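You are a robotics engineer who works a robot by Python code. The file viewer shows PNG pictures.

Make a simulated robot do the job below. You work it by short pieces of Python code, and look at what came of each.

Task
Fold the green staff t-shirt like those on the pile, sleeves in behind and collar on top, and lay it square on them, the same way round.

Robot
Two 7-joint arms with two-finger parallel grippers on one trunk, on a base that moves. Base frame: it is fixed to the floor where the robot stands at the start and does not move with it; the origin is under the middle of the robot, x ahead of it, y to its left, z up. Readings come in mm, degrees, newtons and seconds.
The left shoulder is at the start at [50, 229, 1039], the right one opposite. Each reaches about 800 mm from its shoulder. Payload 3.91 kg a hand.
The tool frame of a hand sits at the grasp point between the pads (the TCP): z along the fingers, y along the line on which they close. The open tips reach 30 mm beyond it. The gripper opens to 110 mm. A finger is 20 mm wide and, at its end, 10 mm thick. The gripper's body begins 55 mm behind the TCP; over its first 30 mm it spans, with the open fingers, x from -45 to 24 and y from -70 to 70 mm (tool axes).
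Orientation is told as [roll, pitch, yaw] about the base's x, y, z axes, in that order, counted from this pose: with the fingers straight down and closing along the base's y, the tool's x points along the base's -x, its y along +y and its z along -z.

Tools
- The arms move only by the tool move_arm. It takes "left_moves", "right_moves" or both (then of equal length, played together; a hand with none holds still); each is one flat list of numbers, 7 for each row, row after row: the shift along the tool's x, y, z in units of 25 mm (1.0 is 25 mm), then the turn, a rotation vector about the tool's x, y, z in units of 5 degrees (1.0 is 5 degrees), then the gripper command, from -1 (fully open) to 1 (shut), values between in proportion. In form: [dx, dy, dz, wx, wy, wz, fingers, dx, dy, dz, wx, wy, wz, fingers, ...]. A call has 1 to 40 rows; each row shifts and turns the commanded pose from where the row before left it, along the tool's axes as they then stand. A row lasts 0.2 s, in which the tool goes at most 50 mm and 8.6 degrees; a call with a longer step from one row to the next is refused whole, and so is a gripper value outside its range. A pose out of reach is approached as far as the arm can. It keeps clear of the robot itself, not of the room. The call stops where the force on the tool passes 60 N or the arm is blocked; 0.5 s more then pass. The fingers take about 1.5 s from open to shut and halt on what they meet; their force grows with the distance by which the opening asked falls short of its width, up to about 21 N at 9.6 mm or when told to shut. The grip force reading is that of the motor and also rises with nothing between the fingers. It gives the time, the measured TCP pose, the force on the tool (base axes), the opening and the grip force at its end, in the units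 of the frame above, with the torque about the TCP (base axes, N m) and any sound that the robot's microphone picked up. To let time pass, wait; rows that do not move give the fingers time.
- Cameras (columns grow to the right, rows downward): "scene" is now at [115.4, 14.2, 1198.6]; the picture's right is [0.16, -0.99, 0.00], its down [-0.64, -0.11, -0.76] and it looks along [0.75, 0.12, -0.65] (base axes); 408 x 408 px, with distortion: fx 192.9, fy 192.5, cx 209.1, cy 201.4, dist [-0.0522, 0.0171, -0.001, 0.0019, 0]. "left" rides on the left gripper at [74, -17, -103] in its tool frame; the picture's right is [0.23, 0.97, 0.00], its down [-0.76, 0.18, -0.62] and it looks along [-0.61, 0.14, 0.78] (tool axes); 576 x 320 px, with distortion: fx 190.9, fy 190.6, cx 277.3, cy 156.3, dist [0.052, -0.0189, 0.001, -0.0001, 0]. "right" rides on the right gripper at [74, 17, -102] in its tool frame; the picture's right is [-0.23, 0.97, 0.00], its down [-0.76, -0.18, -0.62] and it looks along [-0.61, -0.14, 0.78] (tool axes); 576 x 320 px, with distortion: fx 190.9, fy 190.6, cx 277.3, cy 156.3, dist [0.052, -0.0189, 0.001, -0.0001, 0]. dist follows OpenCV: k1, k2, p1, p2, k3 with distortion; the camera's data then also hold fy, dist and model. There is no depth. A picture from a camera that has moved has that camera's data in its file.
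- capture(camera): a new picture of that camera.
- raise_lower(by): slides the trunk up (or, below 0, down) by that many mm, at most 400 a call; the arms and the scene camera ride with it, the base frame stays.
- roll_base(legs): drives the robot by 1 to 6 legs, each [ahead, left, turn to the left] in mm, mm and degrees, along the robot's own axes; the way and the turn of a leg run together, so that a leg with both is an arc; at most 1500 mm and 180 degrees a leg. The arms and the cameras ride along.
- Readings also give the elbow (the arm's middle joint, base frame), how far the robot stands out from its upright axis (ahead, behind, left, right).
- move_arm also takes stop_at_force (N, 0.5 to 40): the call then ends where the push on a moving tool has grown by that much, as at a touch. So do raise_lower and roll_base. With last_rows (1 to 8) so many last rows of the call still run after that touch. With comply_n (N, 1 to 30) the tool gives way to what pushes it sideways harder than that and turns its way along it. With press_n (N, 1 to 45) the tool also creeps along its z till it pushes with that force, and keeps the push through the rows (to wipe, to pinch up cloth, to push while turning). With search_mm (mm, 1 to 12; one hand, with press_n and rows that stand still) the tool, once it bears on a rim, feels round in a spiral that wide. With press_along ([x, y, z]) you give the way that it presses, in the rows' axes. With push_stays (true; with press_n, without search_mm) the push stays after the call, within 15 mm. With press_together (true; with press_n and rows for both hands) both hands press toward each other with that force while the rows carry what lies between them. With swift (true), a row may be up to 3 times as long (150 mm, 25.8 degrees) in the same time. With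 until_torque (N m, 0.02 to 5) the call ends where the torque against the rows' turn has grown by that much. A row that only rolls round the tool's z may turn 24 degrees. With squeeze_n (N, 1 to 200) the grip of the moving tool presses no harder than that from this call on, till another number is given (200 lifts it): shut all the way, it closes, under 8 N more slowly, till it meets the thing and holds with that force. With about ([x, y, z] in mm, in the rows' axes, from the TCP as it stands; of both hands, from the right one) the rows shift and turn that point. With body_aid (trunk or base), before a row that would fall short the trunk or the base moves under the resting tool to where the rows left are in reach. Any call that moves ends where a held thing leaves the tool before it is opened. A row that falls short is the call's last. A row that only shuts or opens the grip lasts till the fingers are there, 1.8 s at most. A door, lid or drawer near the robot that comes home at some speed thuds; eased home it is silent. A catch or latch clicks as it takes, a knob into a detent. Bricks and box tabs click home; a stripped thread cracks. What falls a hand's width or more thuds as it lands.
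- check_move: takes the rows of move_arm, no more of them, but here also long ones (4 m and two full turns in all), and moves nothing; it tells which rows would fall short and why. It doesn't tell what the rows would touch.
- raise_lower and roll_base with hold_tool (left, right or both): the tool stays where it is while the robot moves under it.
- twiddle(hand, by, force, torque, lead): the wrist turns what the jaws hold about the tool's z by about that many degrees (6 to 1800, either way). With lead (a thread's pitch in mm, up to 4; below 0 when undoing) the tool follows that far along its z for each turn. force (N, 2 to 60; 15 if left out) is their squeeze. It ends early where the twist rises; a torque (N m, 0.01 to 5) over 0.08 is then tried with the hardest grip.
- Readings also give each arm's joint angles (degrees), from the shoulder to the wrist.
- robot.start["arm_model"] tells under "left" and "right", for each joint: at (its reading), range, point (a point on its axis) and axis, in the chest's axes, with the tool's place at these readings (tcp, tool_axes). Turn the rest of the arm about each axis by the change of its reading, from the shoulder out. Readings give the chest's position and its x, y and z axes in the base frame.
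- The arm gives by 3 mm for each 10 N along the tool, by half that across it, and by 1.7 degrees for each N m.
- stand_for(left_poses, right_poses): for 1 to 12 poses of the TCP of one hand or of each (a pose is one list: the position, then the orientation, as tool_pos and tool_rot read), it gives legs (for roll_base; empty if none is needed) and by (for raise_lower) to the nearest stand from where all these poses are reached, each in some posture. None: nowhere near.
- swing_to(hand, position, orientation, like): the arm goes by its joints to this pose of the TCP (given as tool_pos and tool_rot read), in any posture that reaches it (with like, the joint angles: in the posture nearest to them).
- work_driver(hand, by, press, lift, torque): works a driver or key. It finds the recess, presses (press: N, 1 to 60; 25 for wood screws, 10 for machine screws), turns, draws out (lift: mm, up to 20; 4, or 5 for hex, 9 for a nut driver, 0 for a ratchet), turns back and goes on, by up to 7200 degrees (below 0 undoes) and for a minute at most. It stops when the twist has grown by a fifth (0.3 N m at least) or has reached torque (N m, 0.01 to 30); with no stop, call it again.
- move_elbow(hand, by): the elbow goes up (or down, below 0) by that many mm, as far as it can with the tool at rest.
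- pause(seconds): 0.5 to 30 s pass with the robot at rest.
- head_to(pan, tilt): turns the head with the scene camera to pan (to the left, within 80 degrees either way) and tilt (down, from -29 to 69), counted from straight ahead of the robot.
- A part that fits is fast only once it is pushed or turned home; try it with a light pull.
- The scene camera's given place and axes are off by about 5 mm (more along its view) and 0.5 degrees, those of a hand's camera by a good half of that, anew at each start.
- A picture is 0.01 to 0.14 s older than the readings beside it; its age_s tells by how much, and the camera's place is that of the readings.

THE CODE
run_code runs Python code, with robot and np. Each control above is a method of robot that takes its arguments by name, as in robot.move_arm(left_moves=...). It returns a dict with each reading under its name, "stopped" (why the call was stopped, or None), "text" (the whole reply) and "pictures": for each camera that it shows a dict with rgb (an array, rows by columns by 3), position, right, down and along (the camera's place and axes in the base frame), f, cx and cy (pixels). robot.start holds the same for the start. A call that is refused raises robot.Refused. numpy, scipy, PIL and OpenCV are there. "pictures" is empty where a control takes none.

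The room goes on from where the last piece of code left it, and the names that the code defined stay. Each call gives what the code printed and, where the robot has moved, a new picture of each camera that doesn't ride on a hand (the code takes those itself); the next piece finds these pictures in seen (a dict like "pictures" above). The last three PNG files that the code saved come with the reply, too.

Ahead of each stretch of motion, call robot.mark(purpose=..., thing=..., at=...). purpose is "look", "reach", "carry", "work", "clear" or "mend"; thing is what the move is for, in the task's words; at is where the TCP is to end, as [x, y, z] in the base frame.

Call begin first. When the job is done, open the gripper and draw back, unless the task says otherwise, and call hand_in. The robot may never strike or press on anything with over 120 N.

Request:
begin()

```text
The code runs in /workdir/runs/start0.
t: 0.0
left_tool_pos: [465.2, 198.0, 1101.2]
left_tool_rot: [-0.5, 0.1, -0.1]
left_ft_force: [0.0, 0.0, 0.0]
left_torque: [0.0, 0.0, 0.0]
left_grip_width: 110.1
left_grip_force: 0.1
left_joint angles: [139.5, 32.9, -119.0, 82.0, 129.6, -97.5, 41.1]
left_elbow: [233.1, 382.9, 1238.0]
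right_tool_pos: [335.1, -109.3, 1069.2]
right_tool_rot: [0.1, 0.5, 0.0]
right_ft_force: [0.0, 0.0, 0.0]
right_torque: [0.0, 0.0, 0.0]
right_grip_width: 110.1
right_grip_force: 0.1
right_joint angles: [131.8, 35.6, -95.0, 110.5, -50.9, 96.4, -104.4]
right_elbow: [248.1, -393.2, 1214.0]
trunk travel left (down, up): [-259.0, 244.0]
robot x, y, heading: [-1.1, -2.5, -0.1]
stands out: [510.0, 300.0, 450.0, 450.0]
chest position: [-0.1, -0.1, 1039.3]
chest axes: [[1.0, 0.0, 0.0], [0.0, 1.0, 0.0], [0.0, 0.0, 1.0]]
head pan, tilt: [9.4, 40.8]
at 0 s; pictures: scene
```

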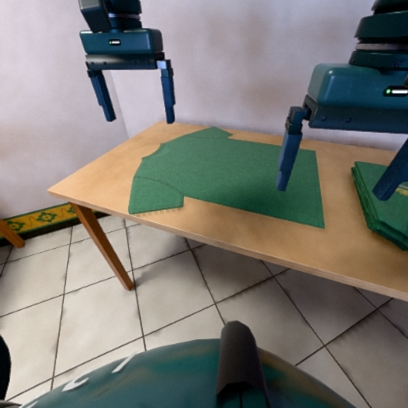

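```python
from PIL import Image
import cv2, json
print({k:v for k,v in robot.start.items() if k not in('pictures','text')})
def save(p,name,s=2):
    im=Image.fromarray(np.asarray(p['rgb']).astype(np.uint8)); im=im.resize((im.width*s,im.height*s),Image.LANCZOS); im.save(name)
P={}
for c in ['scene','left','right']:
    r=robot.capture(camera=c); p=r['pictures'][c]; P[c]=p; save(p,c+'.png',3 if c=='scene' else 2)
    print(c,{k:v for k,v in p.items() if k!='rgb'})
```

```text
{'stopped': None, 't': 0.0, 'left_tool_pos': [465.2, 198.0, 1101.2], 'left_tool_rot': [-0.5, 0.1, -0.1], 'left_ft_force': [0.0, 0.0, 0.0], 'left_torque': [0.0, 0.0, 0.0], 'left_grip_width': 110.1, 'left_grip_force': 0.1, 'left_joint angles': [139.5, 32.9, -119.0, 82.0, 129.6, -97.5, 41.1], 'left_elbow': [233.1, 382.9, 1238.0], 'right_tool_pos': [335.1, -109.3, 1069.2], 'right_tool_rot': [0.1, 0.5, 0.0], 'right_ft_force': [0.0, 0.0, 0.0], 'right_torque': [0.0, 0.0, 0.0], 'right_grip_width': 110.1, 'right_grip_force': 0.1, 'right_joint angles': [131.8, 35.6, -95.0, 110.5, -50.9, 96.4, -104.4], 'right_elbow': [248.1, -393.2, 1214.0], 'trunk travel left (down, up)': [-259.0, 244.0], 'robot x, y, heading': [-1.1, -2.5, -0.1], 'stands out': [510.0, 300.0, 450.0, 450.0], 'chest position': [-0.1, -0.1, 1039.3], 'chest axes': [[1.0, 0.0, 0.0], [0.0, 1.0, 0.0], [0.0, 0.0, 1.0]], 'head pan, tilt': [9.4, 40.8], 'arm_model': {'left': {'at': [139.45, 32.87, -118.96, 82.01, 129.59, -97.51, 41.15], 'range': [[-66.0, 170.0], [-23.0, 147.0], [-147.0, 147.0], [2.0, 144.0], [-164.0, 164.0], [-115.0, 115.0], [-172.0, 172.0]], 'point': [[50.0, 164.6, 0.0], [50.0, 229.0, 0.0], [100.8, 279.5, 59.4], [232.8, 382.6, 198.8], [313.3, 332.7, 224.2], [465.5, 199.7, 251.6], [465.4, 199.2, 196.6]], 'axis': [[0.0, -1.0, 0.0], [-0.7599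, 0.0, 0.6501], [-0.546, -0.5428, -0.6382], [0.494, 0.4067, -0.7685], [-0.746, 0.6523, -0.1343], [-0.659, -0.7521, 0.0077], [0.0024, 0.0082, 1.0]], 'slides': [False, False, False, False, False, False, False], 'tcp': [465.1, 198.1, 61.6], 'tool_axes': [[-1.0, 0.0014, 0.0024], [0.0014, 1.0, -0.0082], [-0.0024, -0.0082, -1.0]]}, 'right': {'at': [131.75, 35.6, -95.02, 110.53, -50.92, 96.41, -104.35], 'range': [[-66.0, 170.0], [-23.0, 147.0], [-147.0, 147.0], [2.0, 144.0], [-164.0, 164.0], [-115.0, 115.0], [-172.0, 172.0]], 'point': [[50.0, -164.6, 0.0], [50.0, -229.0, 0.0], [106.4, -283.1, 50.4], [247.9, -393.3, 174.3], [286.4, -306.1, 197.3], [336.8, -109.7, 219.9], [336.3, -109.6, 164.9]], 'axis': [[0.0, -1.0, 0.0], [0.6659, 0.0, -0.746], [0.6066, -0.5821, 0.5414], [-0.6254, 0.0711, 0.7771], [0.247, 0.9627, 0.1107], [-0.9688, 0.2476, 0.0089], [-0.0089, 0.0013, -1.0]], 'slides': [False, False, False, False, False, False, False], 'tcp': [335.1, -109.4, 29.9], 'tool_axes': [[-1.0, -0.0003, 0.0089], [-0.0003, 1.0, 0.0013], [-0.0089, 0.0013, -1.0]]}}}
scene {'position': array([ 115.4,   14.2, 1198.6]), 'right': array([ 0.1629, -0.9866,  0.    ]), 'down': array([-0.6442, -0.1063, -0.7574]), 'along': array([ 0.7473,  0.1234, -0.6529]), 'f': 192.9, 'cx': 209.1, 'cy': 201.4, 'fy': 192.5, 'dist': array([-0.0522,  0.0171, -0.001 ,  0.0019,  0.    ]), 'model': 'radial', 'age_s': 0.031}
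left {'position': array([ 391.2,  181.5, 1204.2]), 'right': array([-0.2264,  0.974 , -0.0069]), 'down': array([0.7628, 0.1817, 0.6205]), 'along': array([ 0.6056,  0.1352, -0.7842]), 'f': 190.9, 'cx': 277.3, 'cy': 156.3, 'fy': 190.6, 'dist': array([ 0.052 , -0.0189,  0.001 , -0.0001,  0.    ]), 'model': 'radial', 'age_s': 0.045}
right {'position': array([ 262.6,  -92. , 1172.4]), 'right': array([ 2.264e-01,  9.740e-01, -1.000e-04]), 'down': array([ 0.767 , -0.1782,  0.6165]), 'along': array([ 0.6004, -0.1397, -0.7874]), 'f': 190.9, 'cx': 277.3, 'cy': 156.3, 'fy': 190.6, 'dist': array([ 0.052 , -0.0189,  0.001 , -0.0001,  0.    ]), 'model': 'radial', 'age_s': 0.033}
at 0 s; pictures: scene.png, left.png, right.png
```

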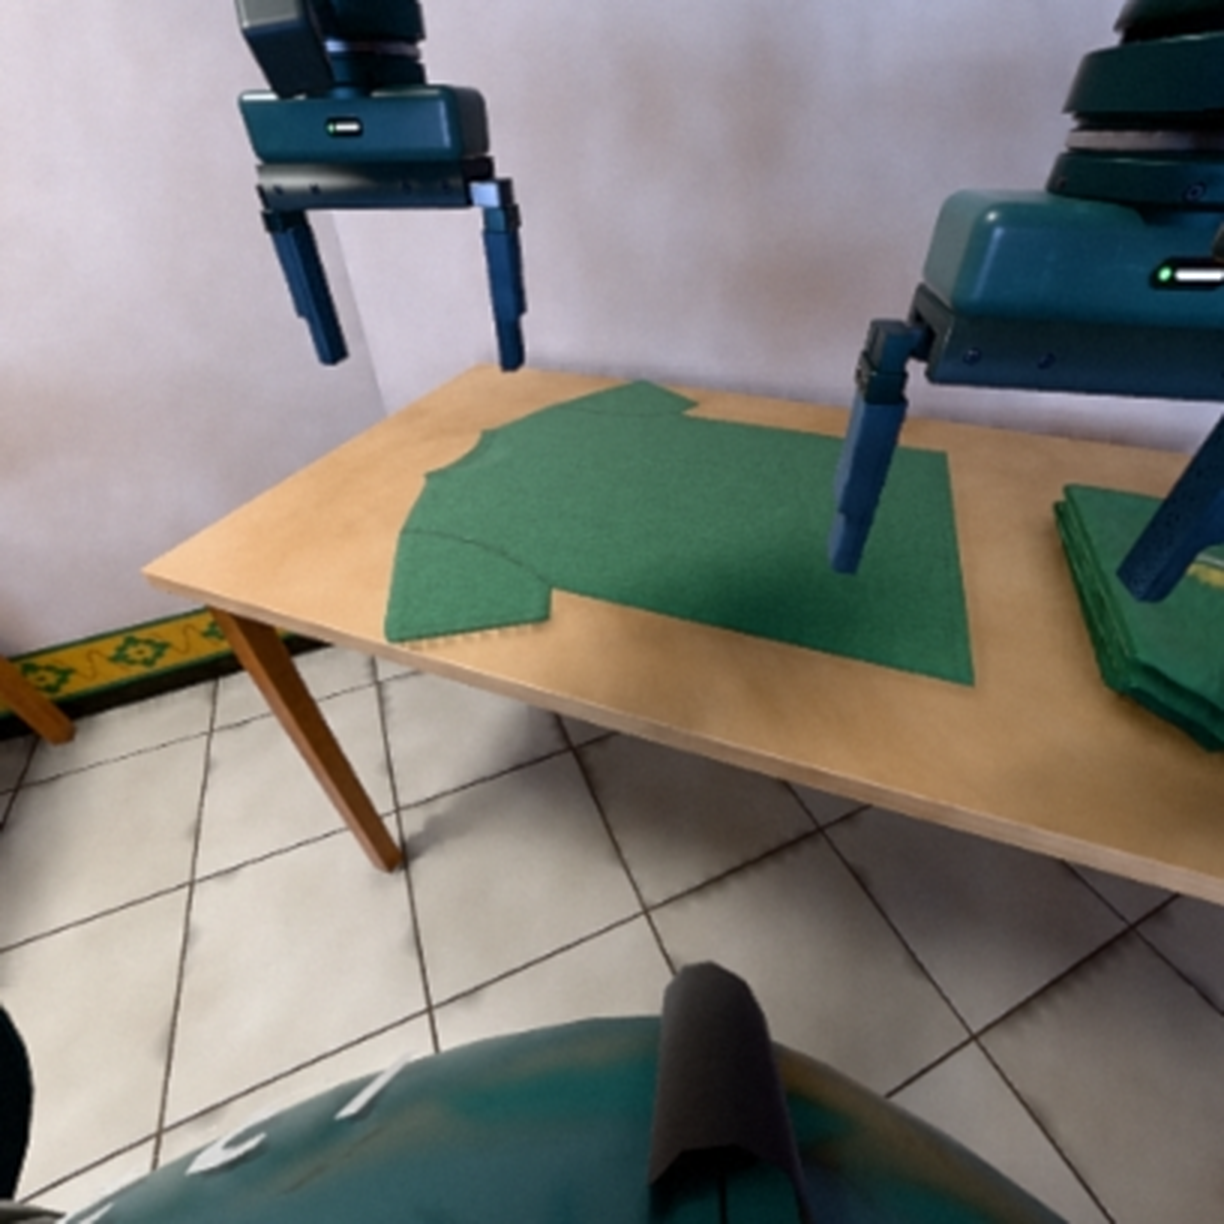

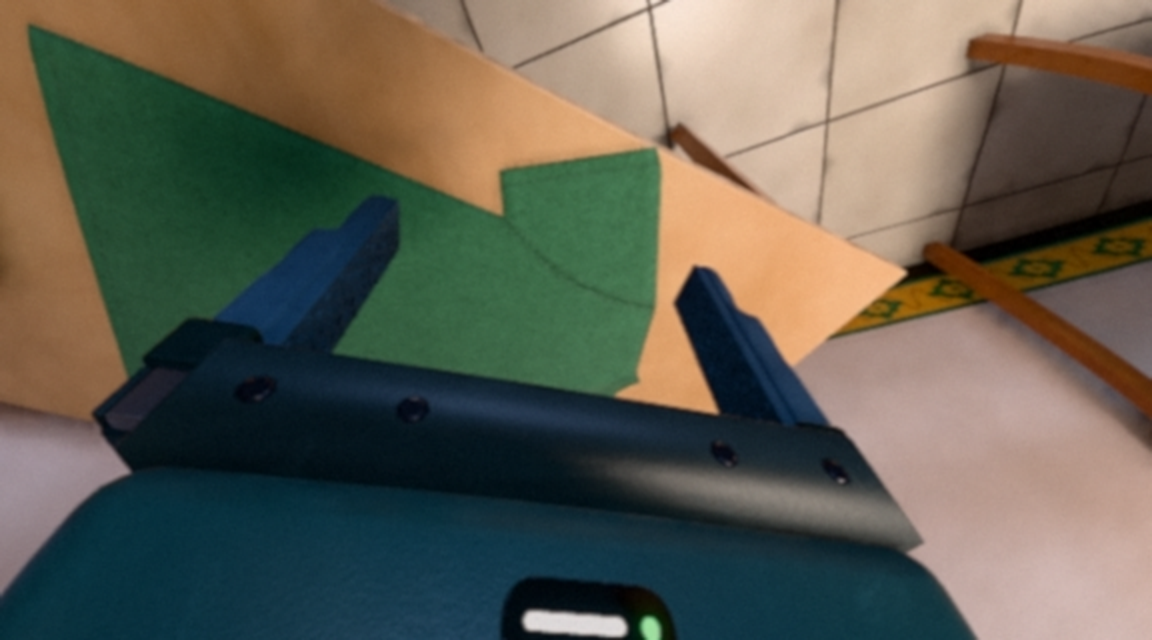

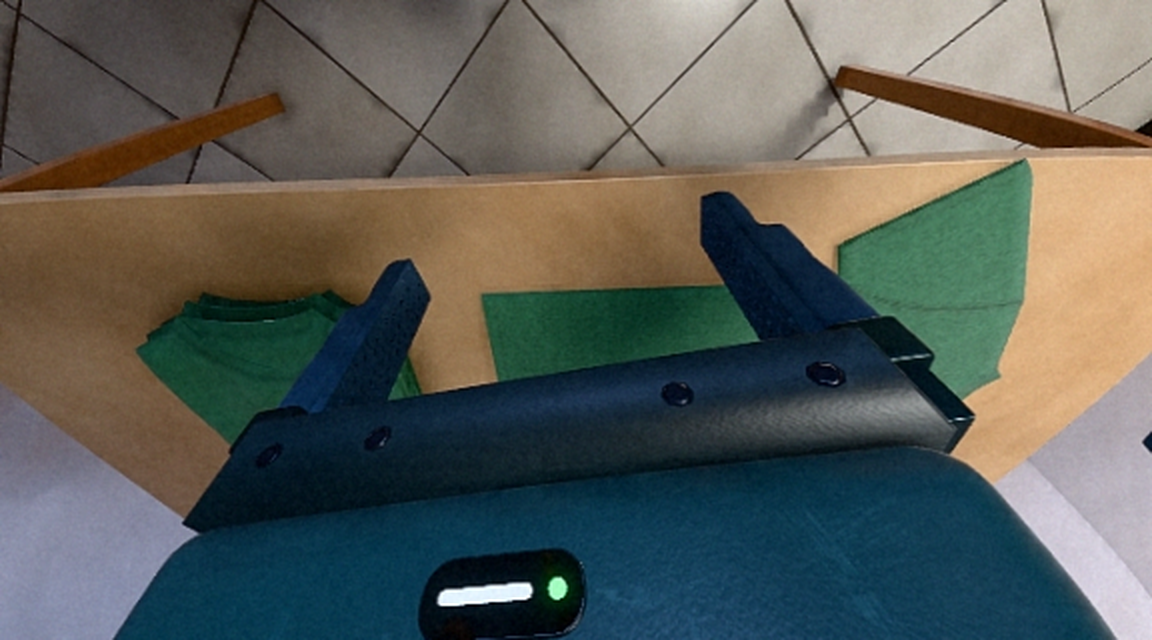

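```python
def ray(p,u,v):
    K=np.array([[p['f'],0,p['cx']],[0,p['fy'],p['cy']],[0,0,1]])
    x,y=cv2.undistortPointsIter(np.array([[[u,v]]],float),K,np.array(p['dist'],float),None,None,(3,100,1e-9))[0,0]
    d=x*np.array(p['right'])+y*np.array(p['down'])+np.array(p['along'])
    return np.array(p['position'],float),d/np.linalg.norm(d)
def ray_s(p,u,v,s): return ray(p,(u+.5)/s-.5,(v+.5)/s-.5)
def tri(rs):
    A=np.zeros((3,3));b=np.zeros(3)
    for o,d in rs:
        M=np.eye(3)-np.outer(d,d);A+=M;b+=M@o
    x=np.linalg.solve(A,b)
    return x,[round(float(np.linalg.norm(np.cross(x-o,d))),1) for o,d in rs]
def onz(p,u,v,z,s=1):
    o,d=ray_s(p,u,v,s); return o+d*(z-o[2])/d[2]
def proj(p,X):
    X=np.atleast_2d(X).astype(float)-np.array(p['position'])
    c=np.stack([X@np.array(p['right']),X@np.array(p['down']),X@np.array(p['along'])],1)
    x=c[:,0]/c[:,2];y=c[:,1]/c[:,2];k1,k2,p1,p2,k3=p['dist'];r2=x*x+y*y
    k=1+k1*r2+k2*r2*r2+k3*r2**3
    xd=x*k+2*p1*x*y+p2*(r2+2*x*x);yd=y*k+p1*(r2+2*y*y)+2*p2*x*y
    uv=np.stack([xd*p['f']+p['cx'],yd*p['fy']+p['cy']],1)
    uv[(c[:,2]<=1)|(r2>3.6)]=-1e4
    return uv
pts={'hem':((974,685),(29,25),(482,294)),'tip':((388,642),(657,148),(1027,158)),'sl':((549,621),(501,171),(839,246)),'pit':((551,588),(503,215),None),'tab':((142,571),(906,271),None)}
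for k,(a,b,c) in pts.items():
    rs=[ray_s(P['scene'],*a,3),ray_s(P['left'],*b,2)]+([ray_s(P['right'],*c,2)] if c else [])
    print(k,*tri(rs))
```

```text
hem [ 496.01582526 -233.11024664  813.54112495] [1.7, 3.5, 5.1]
tip [471.20561639 305.25026061 803.18491763] [6.5, 5.2, 5.0]
sl [527.64547305 158.03128824 804.66354263] [5.5, 5.0, 4.3]
pit [568.93204013 167.23673314 817.94992638] [4.5, 4.5]
tab [542.79446424 660.74421052 794.93959367] [6.7, 6.7]
at 0 s; pictures: none, as the robot has not moved
```

```python
from PIL import ImageDraw
def ortho(p,z,xr=(350,1300),yr=(-900,800),res=1.0,name=None,grid=100):
    xs=np.arange(xr[1],xr[0],-res); ys=np.arange(yr[1],yr[0],-res)
    X,Y=np.meshgrid(xs,ys,indexing='ij')
    uv=proj(p,np.stack([X.ravel(),Y.ravel(),np.full(X.size,z)],1)).reshape(X.shape+(2,)).astype(np.float32)
    im=cv2.remap(np.asarray(p['rgb']).astype(np.uint8),uv[...,0],uv[...,1],cv2.INTER_CUBIC)
    I=Image.fromarray(im); d=ImageDraw.Draw(I,'RGBA')
    if grid:
        for x in range(int(np.ceil(xr[0]/grid))*grid,int(xr[1]),grid):
            v=(xr[1]-x)/res; d.line([(0,v),(I.width,v)],fill=(255,255,255,70)); d.text((2,v),str(x),fill=(255,255,0,255))
        for y in range(int(np.ceil(yr[0]/grid))*grid,int(yr[1]),grid):
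            u=(yr[1]-y)/res; d.line([(u,0),(u,I.height)],fill=(255,255,255,70)); d.text((u+2,2),str(y),fill=(255,255,0,255))
    if name: I.save(name)
    return I
for c in P: ortho(P[c],805,res=1.3,name='o_'+c+'.png')
```

```text
at 0 s; pictures: o_scene.png, o_left.png, o_right.png
```

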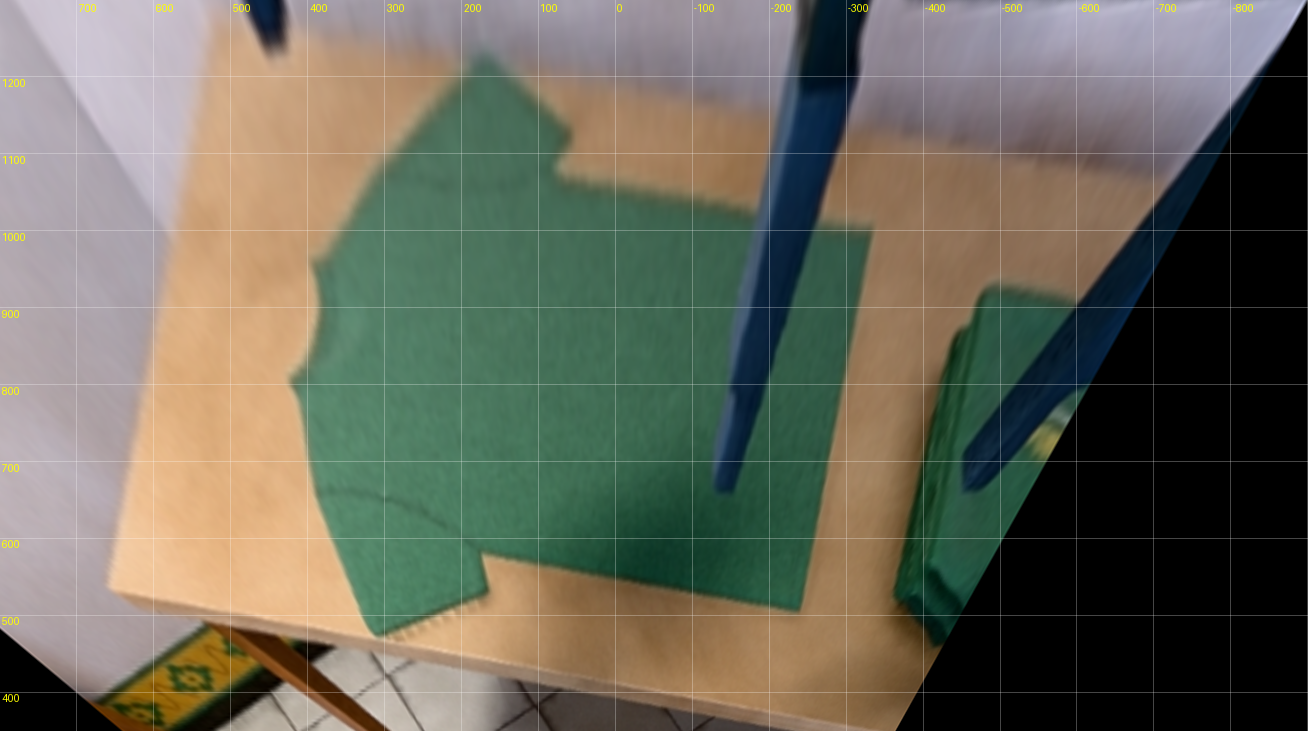

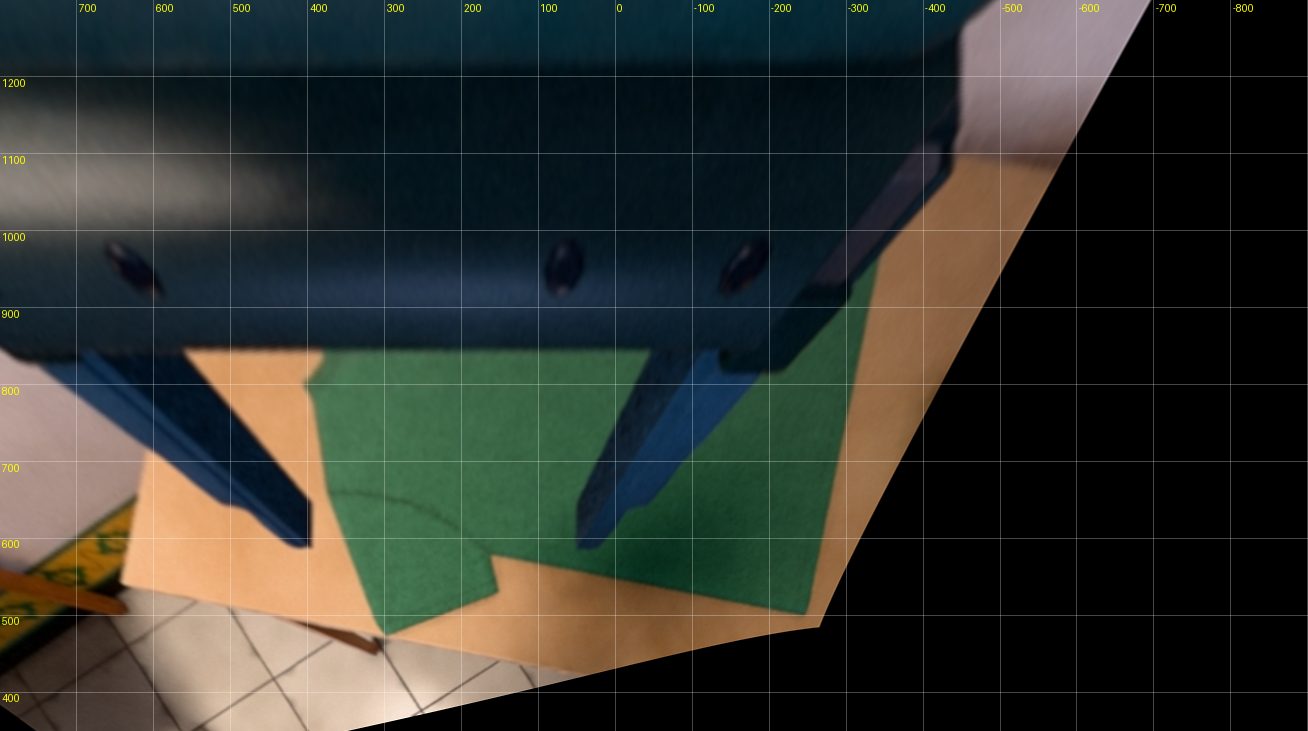

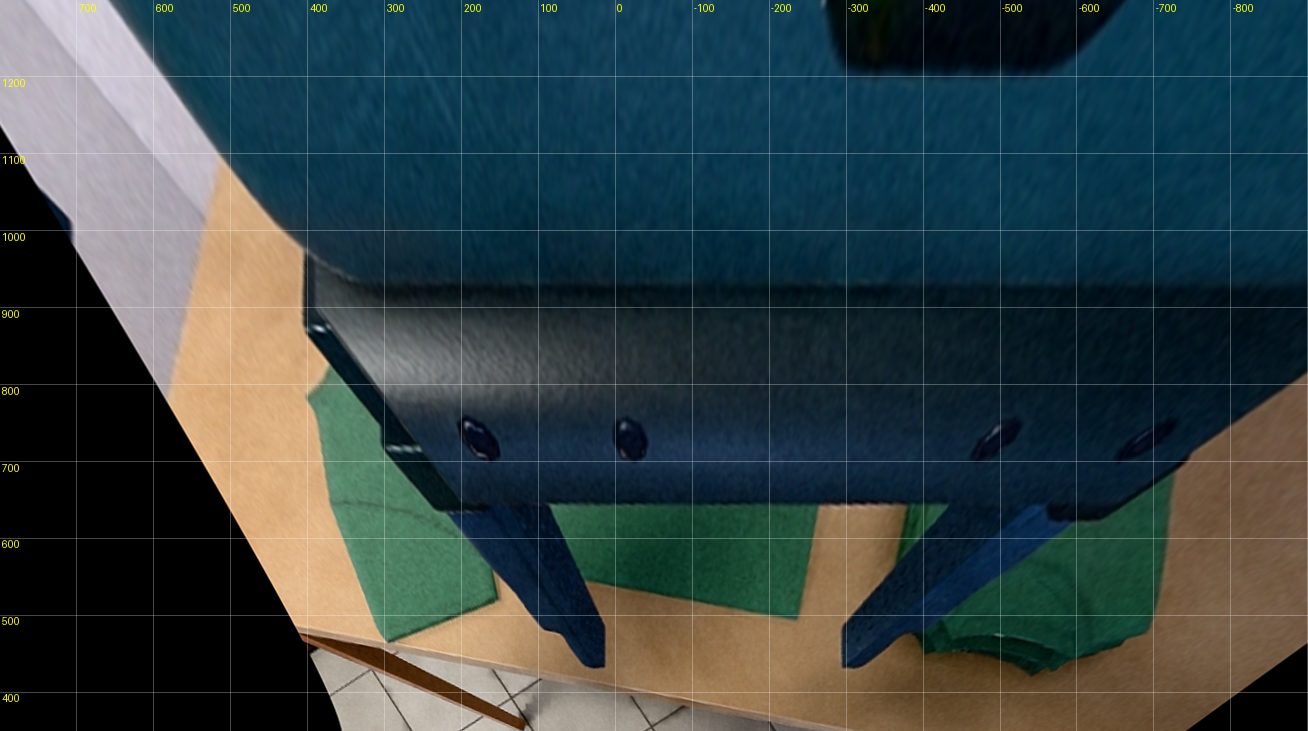

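```python
import time
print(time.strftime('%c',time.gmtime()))
robot.mark(purpose='look',thing='pile of folded t-shirts',at=[335,-109,1069])
r=robot.head_to(pan=-38,tilt=36)
print(r['text'])
p=robot.capture(camera='scene')['pictures']['scene']; P['pile']=p; save(p,'scene.png',3)
ortho(p,840,xr=(300,1050),yr=(-950,-200),res=0.7,name='o_pile.png',grid=50)
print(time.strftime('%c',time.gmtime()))
```

```text
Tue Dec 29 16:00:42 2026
t: 1.6
left_tool_pos: [465.2, 198.0, 1101.2]
left_tool_rot: [-0.5, 0.1, -0.1]
left_ft_force: [0.0, 0.1, 0.0]
left_torque: [-0.01, 0.0, 0.0]
left_grip_width: 110.1
left_grip_force: 0.0
left_joint angles: [139.5, 32.9, -119.0, 82.0, 129.6, -97.5, 41.1]
left_elbow: [233.1, 382.9, 1238.0]
right_tool_pos: [335.1, -109.3, 1069.2]
right_tool_rot: [0.1, 0.5, 0.0]
right_ft_force: [0.0, 0.0, -0.2]
right_torque: [0.0, 0.0, 0.0]
right_grip_width: 110.1
right_grip_force: 0.1
right_joint angles: [131.8, 35.6, -95.0, 110.5, -50.9, 96.4, -104.4]
right_elbow: [248.1, -393.2, 1214.0]
trunk travel left (down, up): [-259.0, 244.0]
robot x, y, heading: [-1.1, -2.5, -0.1]
stands out: [510.0, 300.0, 450.0, 450.0]
chest position: [-0.1, -0.1, 1039.3]
chest axes: [[1.0, 0.0, 0.0], [0.0, 1.0, 0.0], [0.0, 0.0, 1.0]]
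head pan, tilt: [-38.0, 36.0]
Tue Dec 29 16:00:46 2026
at 2 s; pictures: scene, scene.png, o_pile.png
```

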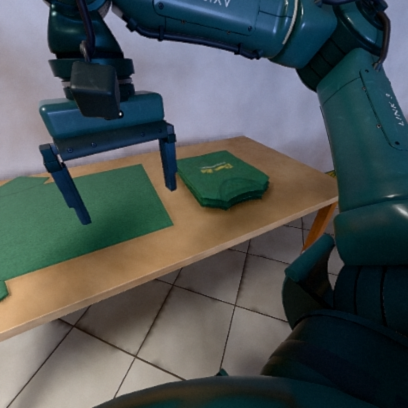

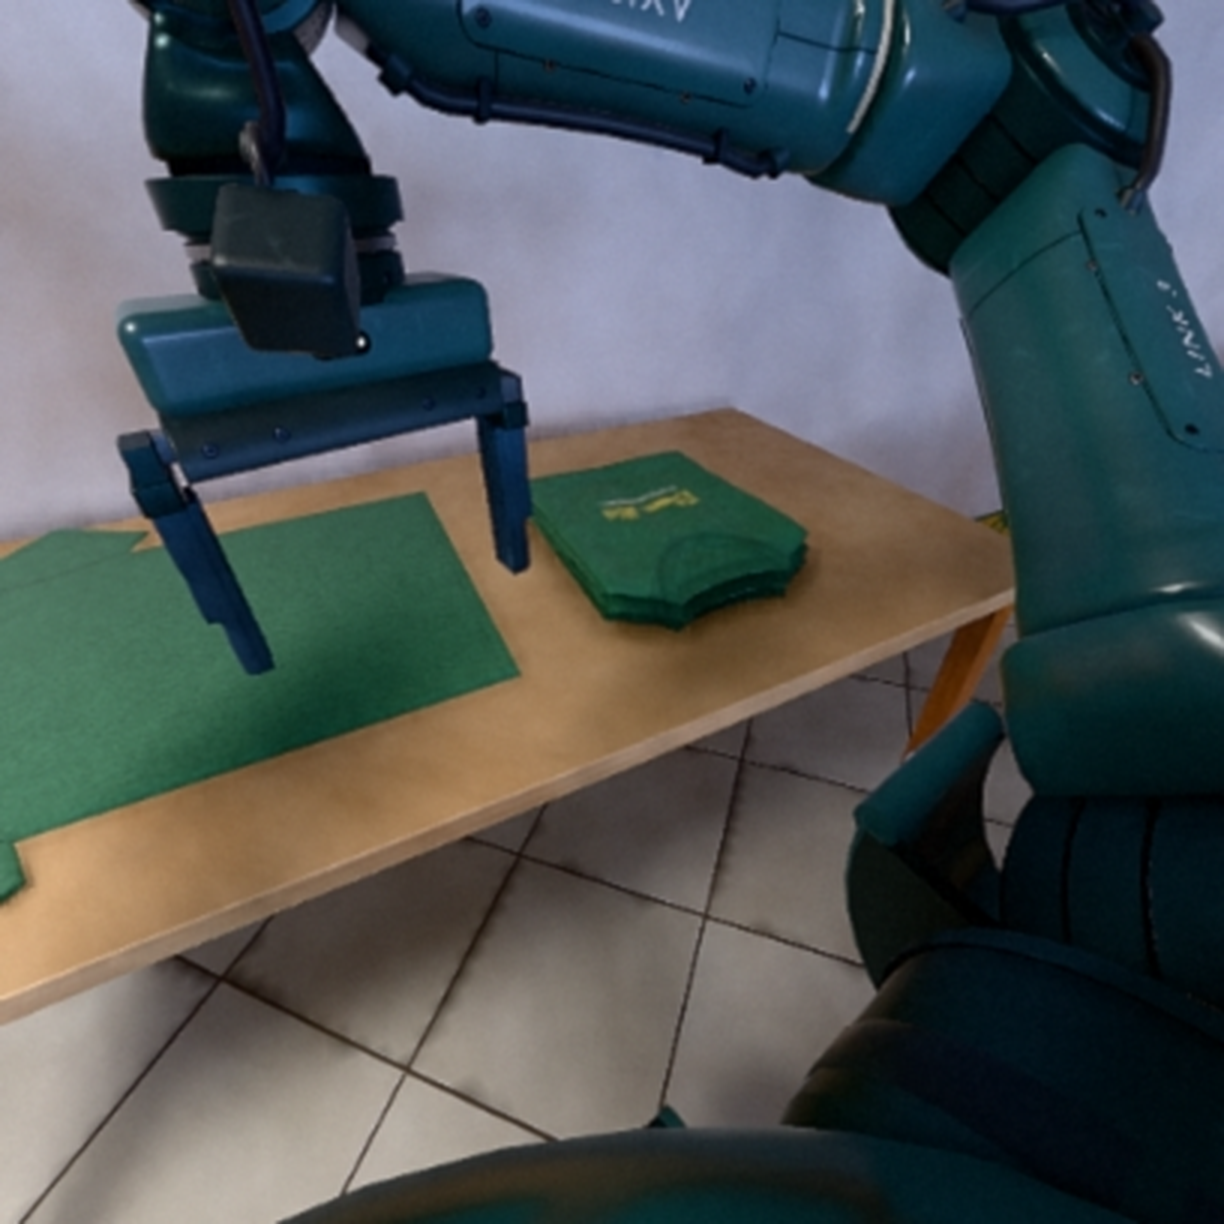

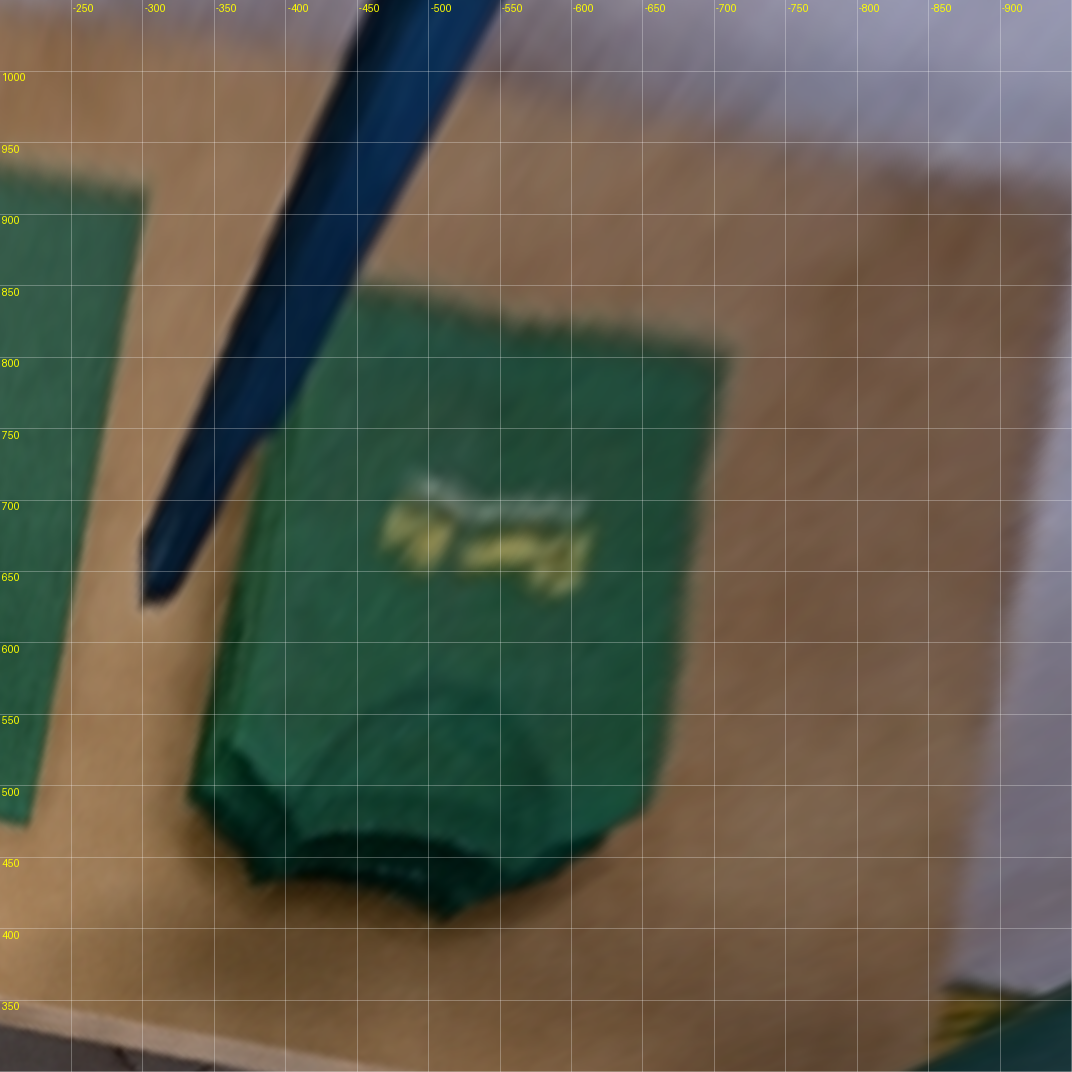

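```python
def cap(c,n=4):
    ps=[robot.capture(camera=c)['pictures'][c] for _ in range(n)]
    p=dict(ps[-1]); p['rgb']=np.mean([np.asarray(q['rgb'],float) for q in ps],0).round().astype(np.uint8); return p
def crop(p,box,s,name,gam=0.7):
    a=(255*(np.asarray(p['rgb'])/255.)**gam).astype(np.uint8)
    im=Image.fromarray(a).crop(box); im.resize((im.width*s,im.height*s),Image.BICUBIC).save(name)
P['pile']=cap('scene',6); P['right']=cap('right',6)
crop(P['pile'],(165,135,285,225),10,'c1.png')
crop(P['right'],(55,130,225,240),7,'c2.png')
ortho(P['pile'],805,xr=(150,1300),yr=(-1100,400),res=1.2,name='o_pile.png')
```

```text
at 2 s; pictures: c1.png, c2.png, o_pile.png
```

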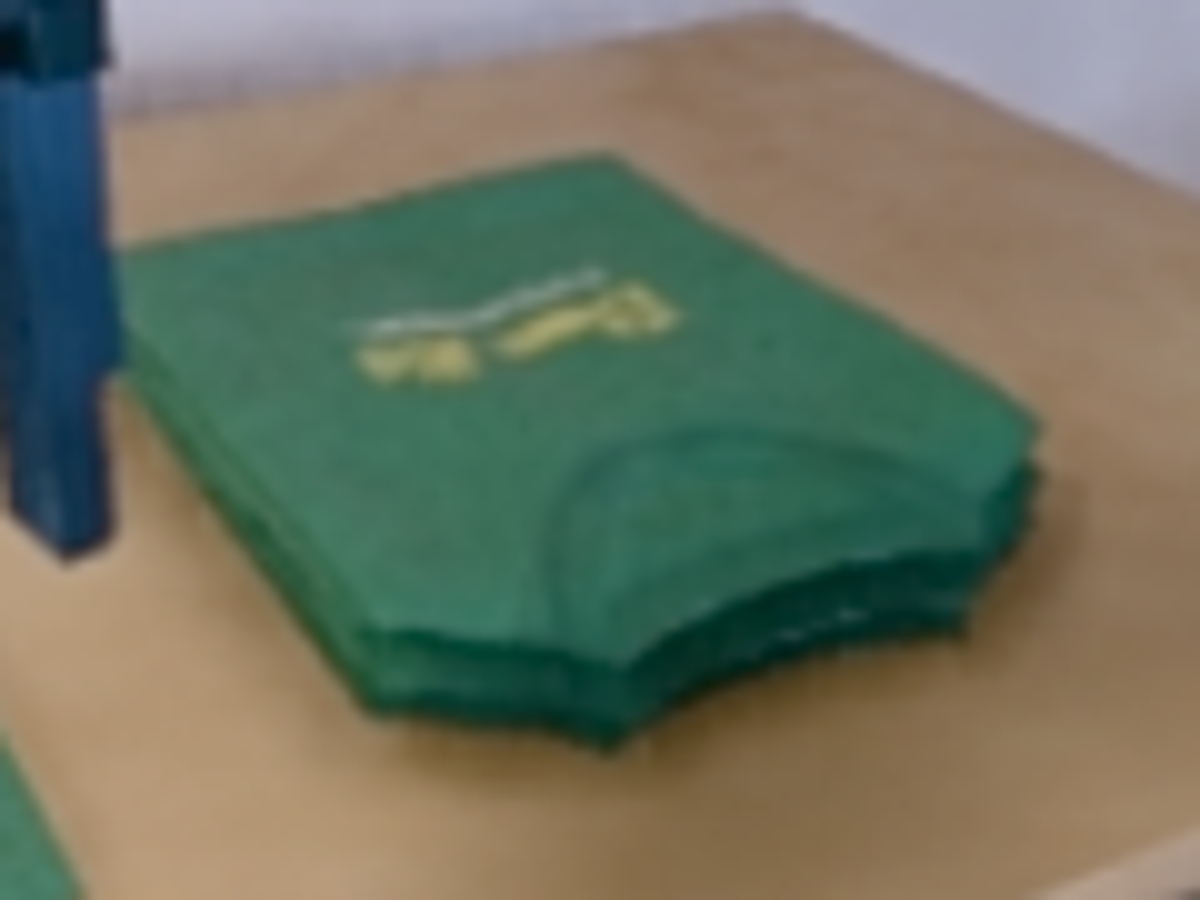

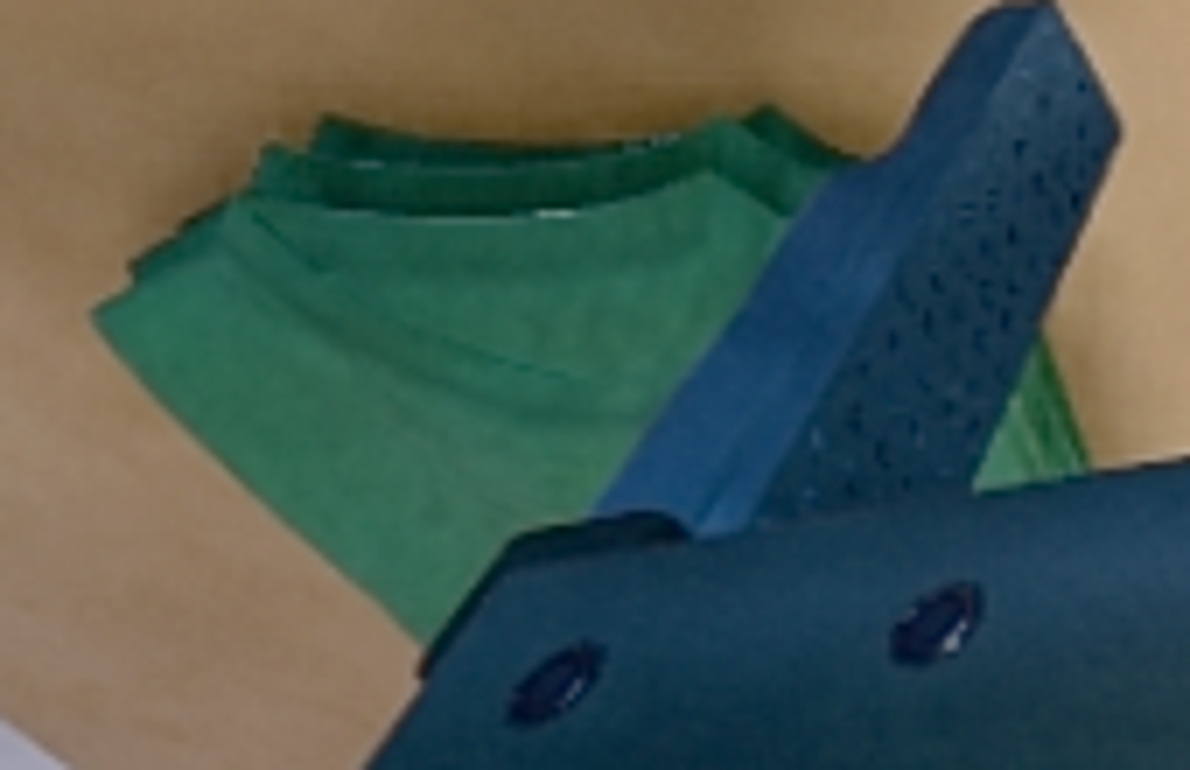

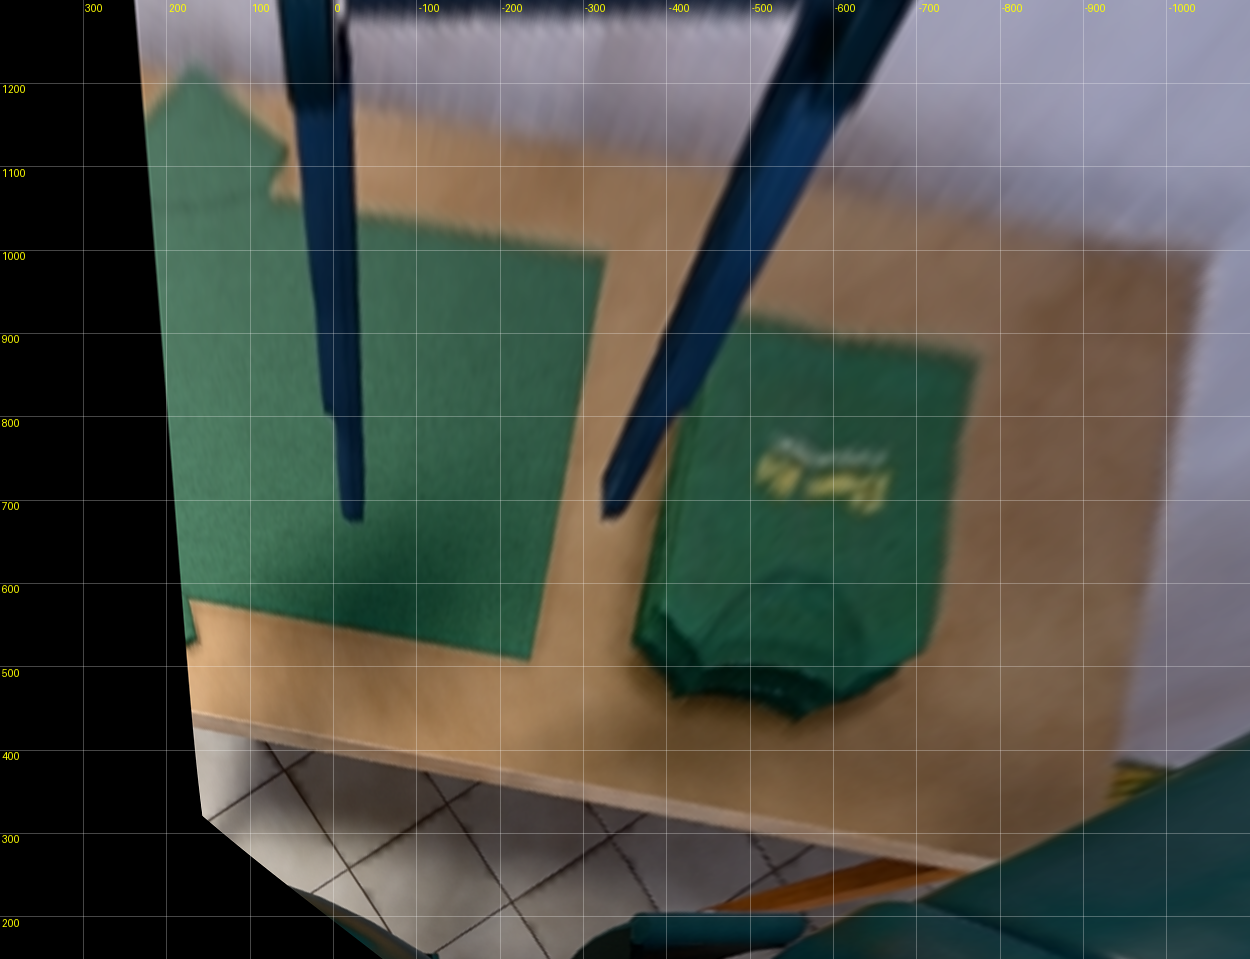

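```python
from scipy.spatial.transform import Rotation as Rot, Slerp
from scipy.optimize import least_squares
TH=np.radians(-10.0); EA=np.array([np.cos(TH),np.sin(TH),0]); EB=np.array([-np.sin(TH),np.cos(TH),0])
def T(a,b,z): return a*EA+b*EB+np.array([0,0,z])
def AB(p): p=np.asarray(p,float); return np.array([p@EA,p@EB,p[2]]).round(1)
def orthoT(p,z,ar=(350,1250),br=(-250,750),res=1.0,name=None,grid=50,gam=0.8,marks=()):
    xs=np.arange(ar[1],ar[0],-res); ys=np.arange(br[1],br[0],-res)
    X,Y=np.meshgrid(xs,ys,indexing='ij')
    W=X.ravel()[:,None]*EA+Y.ravel()[:,None]*EB; W[:,2]=z
    uv=proj(p,W).reshape(X.shape+(2,)).astype(np.float32)
    im=cv2.remap((255*(np.asarray(p['rgb'])/255.)**gam).astype(np.uint8),uv[...,0],uv[...,1],cv2.INTER_CUBIC)
    I=Image.fromarray(im); d=ImageDraw.Draw(I,'RGBA')
    if grid:
        for x in range(int(np.ceil(ar[0]/grid))*grid,int(ar[1]),grid):
            v=(ar[1]-x)/res; d.line([(0,v),(I.width,v)],fill=(255,255,255,60 if x%100==0 else 25)); d.text((2,v),str(x),fill=(255,255,0,255))
        for y in range(int(np.ceil(br[0]/grid))*grid,int(br[1]),grid):
            u=(br[1]-y)/res; d.line([(u,0),(u,I.height)],fill=(255,255,255,60 if y%100==0 else 25)); d.text((u+2,2),str(y),fill=(255,255,0,255))
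    for m in marks:
        u=(br[1]-m[1])/res; v=(ar[1]-m[0])/res; d.ellipse([u-3,v-3,u+3,v+3],outline=(255,0,0,255))
    if name: I.save(name)
    return I
orthoT(P['scene'],805,name='o1.png')
orthoT(P['pile'],843,ar=(450,1000),br=(-650,-200),res=0.6,name='o2.png')
# pile top corners, scene vs right cam
def cs(u,v): return ray(P['pile'],165+(u+.5)/10-.5,135+(v+.5)/10-.5)
def cr(u,v): return ray(P['right'],55+(u+.5)/7-.5,130+(v+.5)/7-.5)
for n,a,b in [('neckL top',(622,668),(708,172)),('neckR top',(985,540),(238,200)),('shR top',(1040,425),(92,316)),('neckL bot',(612,752),(765,105)),('neckR bot',(965,632),(325,115))]:
    x,e=tri([cs(*a),cr(*b)]); print(n,AB(x),e)
# walls
for n,(c,u,v,s) in {'skirt1':('scene',0,740,3),'skirt2':('scene',330,645,3),'leg':('scene',392,868,3),'chairleg':('scene',62,742,3),'skirtR':('pile',995,535,3),'legR':('right',280,100,2),'legL':('right',840,75,2)}.items(): print(n,AB(onz(P[c],u,v,0,s)))
AM=robot.start['arm_model']
def fk(h,q):
    m=AM[h]; R=np.eye(3); t=np.zeros(3); pts=[]
    for i in range(7):
        ax=np.array(m['axis'][i]);ax=ax/np.linalg.norm(ax); p=np.array(m['point'][i]); pts.append(R@p+t)
        Ri=Rot.from_rotvec(ax*np.radians(q[i]-m['at'][i])).as_matrix()
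        t=R@(p-Ri@p)+t; R=R@Ri
    return R@np.array(m['tcp'])+t, R@np.array(m['tool_axes']).T, pts
print(fk('left',AM['left']['at'])[:2])
```

```text
neckL top [ 499.2 -304.   862.5] [1.9, 1.9]
neckR top [ 509.3 -454.2  855.1] [4.7, 4.7]
shR top [ 533.3 -495.8  877.1] [4.3, 4.3]
neckL bot [ 495.4 -299.6  834.3] [2.1, 2.1]
neckR bot [ 497.4 -440.3  829. ] [4.9, 4.9]
skirt1 [ 376.2 1851.6    0. ]
skirt2 [ 955.4 1273.9    0. ]
leg [456.6 683.4   0. ]
chairleg [ 428.  1690.9    0. ]
skirtR [ 1283.  -2461.5     0. ]
legR [ 431.  -786.1    0. ]
legL [453.3 677.4   0. ]
(array([465.1, 198.1,  61.6]), array([[-1.    ,  0.0014, -0.0024],
       [ 0.0014,  1.    , -0.0082],
       [ 0.0024, -0.0082, -1.    ]]))
at 2 s; pictures: o1.png, o2.png
```

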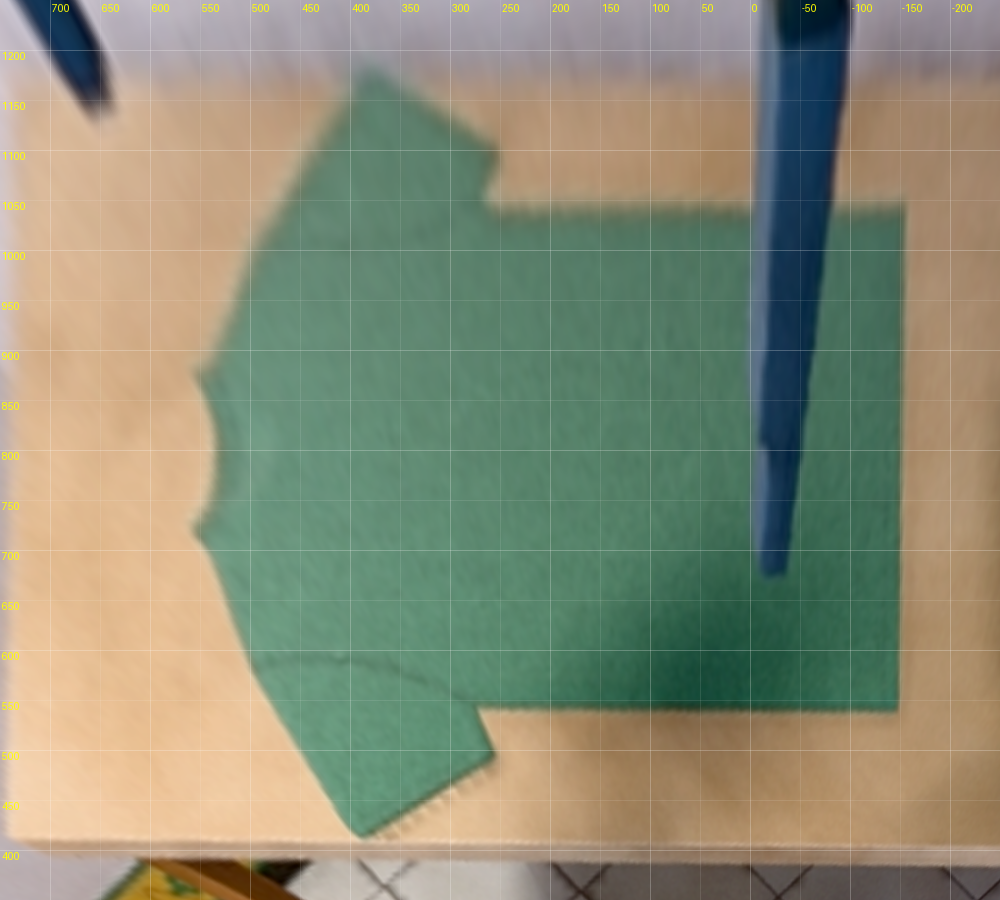

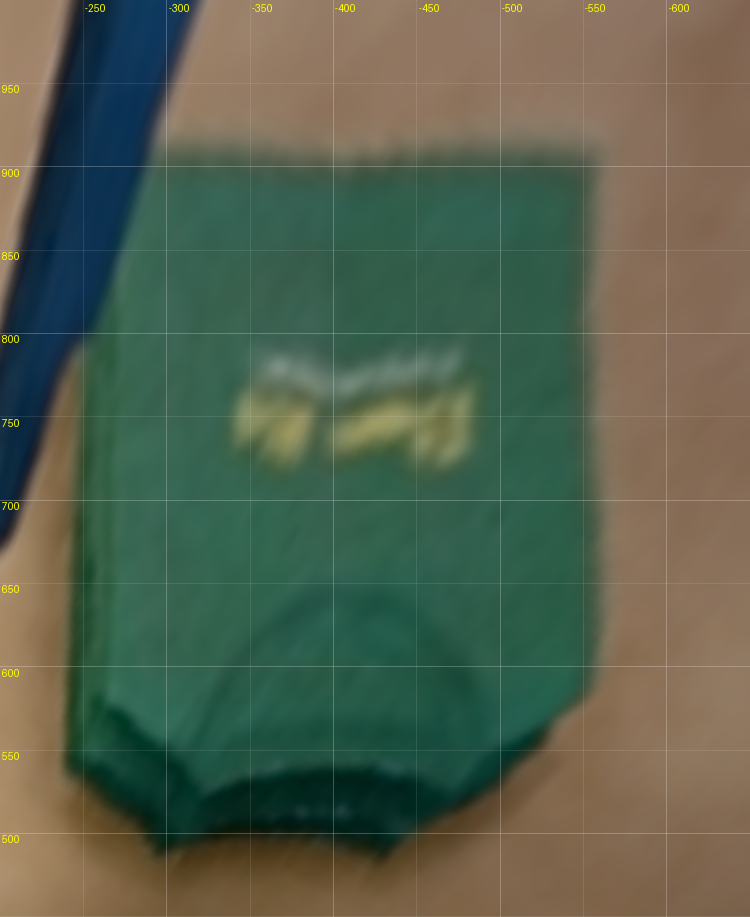

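```python
from scipy.interpolate import PchipInterpolator, CubicSpline
R0=np.diag([-1.,1,-1])
def Rrpy(r): return Rot.from_euler('xyz',r,degrees=True).as_matrix()@R0
def rpy(R): return Rot.from_matrix(R@R0).as_euler('xyz',degrees=True).round(1)
def ORI(yaw=0,tilt=0,roll=0):
    # yaw from table frame; tilt>0: fingers point along the hand's 'ahead' (camera side low); roll about hand's ahead
    return (Rot.from_euler('z',np.degrees(TH)+yaw,degrees=True)*Rot.from_euler('y',-tilt,degrees=True)*Rot.from_euler('x',roll,degrees=True)).as_matrix()@R0
def RB(d): return Rot.from_rotvec(EB*np.radians(-d)).as_matrix()   # d>0: fingers swing toward +a
def RA(d): return Rot.from_rotvec(EA*np.radians(d)).as_matrix()    # d>0: fingers swing toward +b
S=dict(r)
def upd(r):
    global S
    S.update({k:v for k,v in r.items() if k not in('pictures',)}); return r
def pose(h): return np.array(S[h+'_tool_pos'],float),Rrpy(S[h+'_tool_rot'])
def tip(h): p,R=pose(h); return p+30*R[:,2]
def G(w): return float(np.clip(1-2*w/110.,-1,1))
GW={'left':110.,'right':110.}
def show(r=None):
    if r is not None: upd(r); print('stopped:',r.get('stopped'),'t',r.get('t'))
    for h in('left','right'):
        print(h,'tipAB',AB(tip(h)),'rot',S[h+'_tool_rot'],'F',S[h+'_ft_force'],'w',S[h+'_grip_width'],'gf',S[h+'_grip_force'],'q',S[h+'_joint angles'])
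    print('base',S['robot x, y, heading'],'AB',AB(list(S['robot x, y, heading'][:2])+[0]),'chest z',S['chest position'][2])
    if r is not None:
        ex=[l for l in r['text'].split('\n') if not any(l.startswith(k) for k in('t:','left_','right_','trunk travel','robot x','stands out','chest ','head pan'))]
        if ex: print(ex)
def curve(h,wps,start=None):
    # wps: list of (tip position in base frame, R, opening); returns function of s in 0..len
    p0,Rr=(tip(h),pose(h)[1]) if start is None else start[:2]
    w0=GW[h] if start is None else start[2]
    ps=np.array([p0]+[w[0] for w in wps]); Rs=[Rr]+[w[1] for w in wps]; ws=[w0]+[w[2] for w in wps]
    k=np.arange(len(ps)); sp=PchipInterpolator(k,ps) if len(ps)>2 else (lambda s: ps[0]+(ps[1]-ps[0])*s)
    sl=Slerp(k,Rot.from_matrix(np.array(Rs)))
    def f(s):
        R=sl(s).as_matrix(); return sp(s)-30*R[:,2],R,float(np.interp(s,k,ws))
    return f
def plan(left=None,right=None,v=35,wv=7,starts={},ease=2.0):
    W={h:w for h,w in(('left',left),('right',right)) if w}
    n=len(next(iter(W.values()))); F={h:curve(h,w,starts.get(h)) for h,w in W.items()}
    ss=np.linspace(0,n,60*n+1); cost=np.zeros(len(ss)-1)
    for h,f in F.items():
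        q=[f(s) for s in ss]
        c=[max(np.linalg.norm(b[0]-a[0])/v,np.degrees(Rot.from_matrix(a[1].T@b[1]).magnitude())/wv,abs(b[2]-a[2])/14 if min(a[2],b[2])>=0 else 0,1e-4) for a,b in zip(q,q[1:])]
        cost=np.maximum(cost,c)
    C=np.r_[0,np.cumsum(cost)]; N=max(2,int(np.ceil(C[-1]+ease)))
    vel=np.minimum(1,np.minimum(np.arange(1,N+1),np.arange(N,0,-1))/(ease+1)); u=np.cumsum(vel)/vel.sum()*C[-1]
    sv=np.clip(np.interp(u,C,ss),0,n)
    return {h:[f(s) for s in sv] for h,f in F.items()}
def rows(h,seq,start=None):
    p,R=pose(h) if start is None else start; out=[]
    for p2,R2,w in seq:
        out+=list(R.T@(p2-p)/25)+list(np.degrees(Rot.from_matrix(R.T@R2).as_rotvec())/5)+[G(w)]; p,R=p2,R2
    return [float(x) for x in out]
def chk(pl):
    r=robot.check_move(**{h+'_moves':rows(h,s) for h,s in pl.items()}); print('N',len(next(iter(pl.values()))),r['text']); return r
def run(pl,**kw):
    r=robot.move_arm(**{h+'_moves':rows(h,s) for h,s in pl.items()},**kw)
    for h,s in pl.items(): GW[h]=s[-1][2]
    show(r); return r
ZT=805
Rg=ORI(0,25)
L1=[(T(445,365,ZT+90),Rg,55),(T(455,362,ZT+30),Rg,55)]
R1=[(T(535,-100,ZT+90),Rg,50),(T(560,-108,ZT+30),Rg,50)]
pl=plan(L1,R1,v=40); chk(pl)
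L2=L1+[(T(455,362,ZT+5),Rg,55),(T(400,362,ZT+40),ORI(0,20),55),(T(255,362,ZT+45),ORI(0,10),55),(T(435,362,ZT+160),ORI(0,-10),55)]
R2=R1+[(T(560,-108,ZT+5),Rg,50),(T(500,-86,ZT+25),ORI(0,20),50),(T(350,-86,ZT+25),ORI(0,10),50),(T(435,-86,ZT+80),ORI(0,-10),50)]
chk(plan(L2,R2,v=45));
```

```text
N 10 every row is in reach
N 20 every row is in reach
at 2 s; pictures: scene
```

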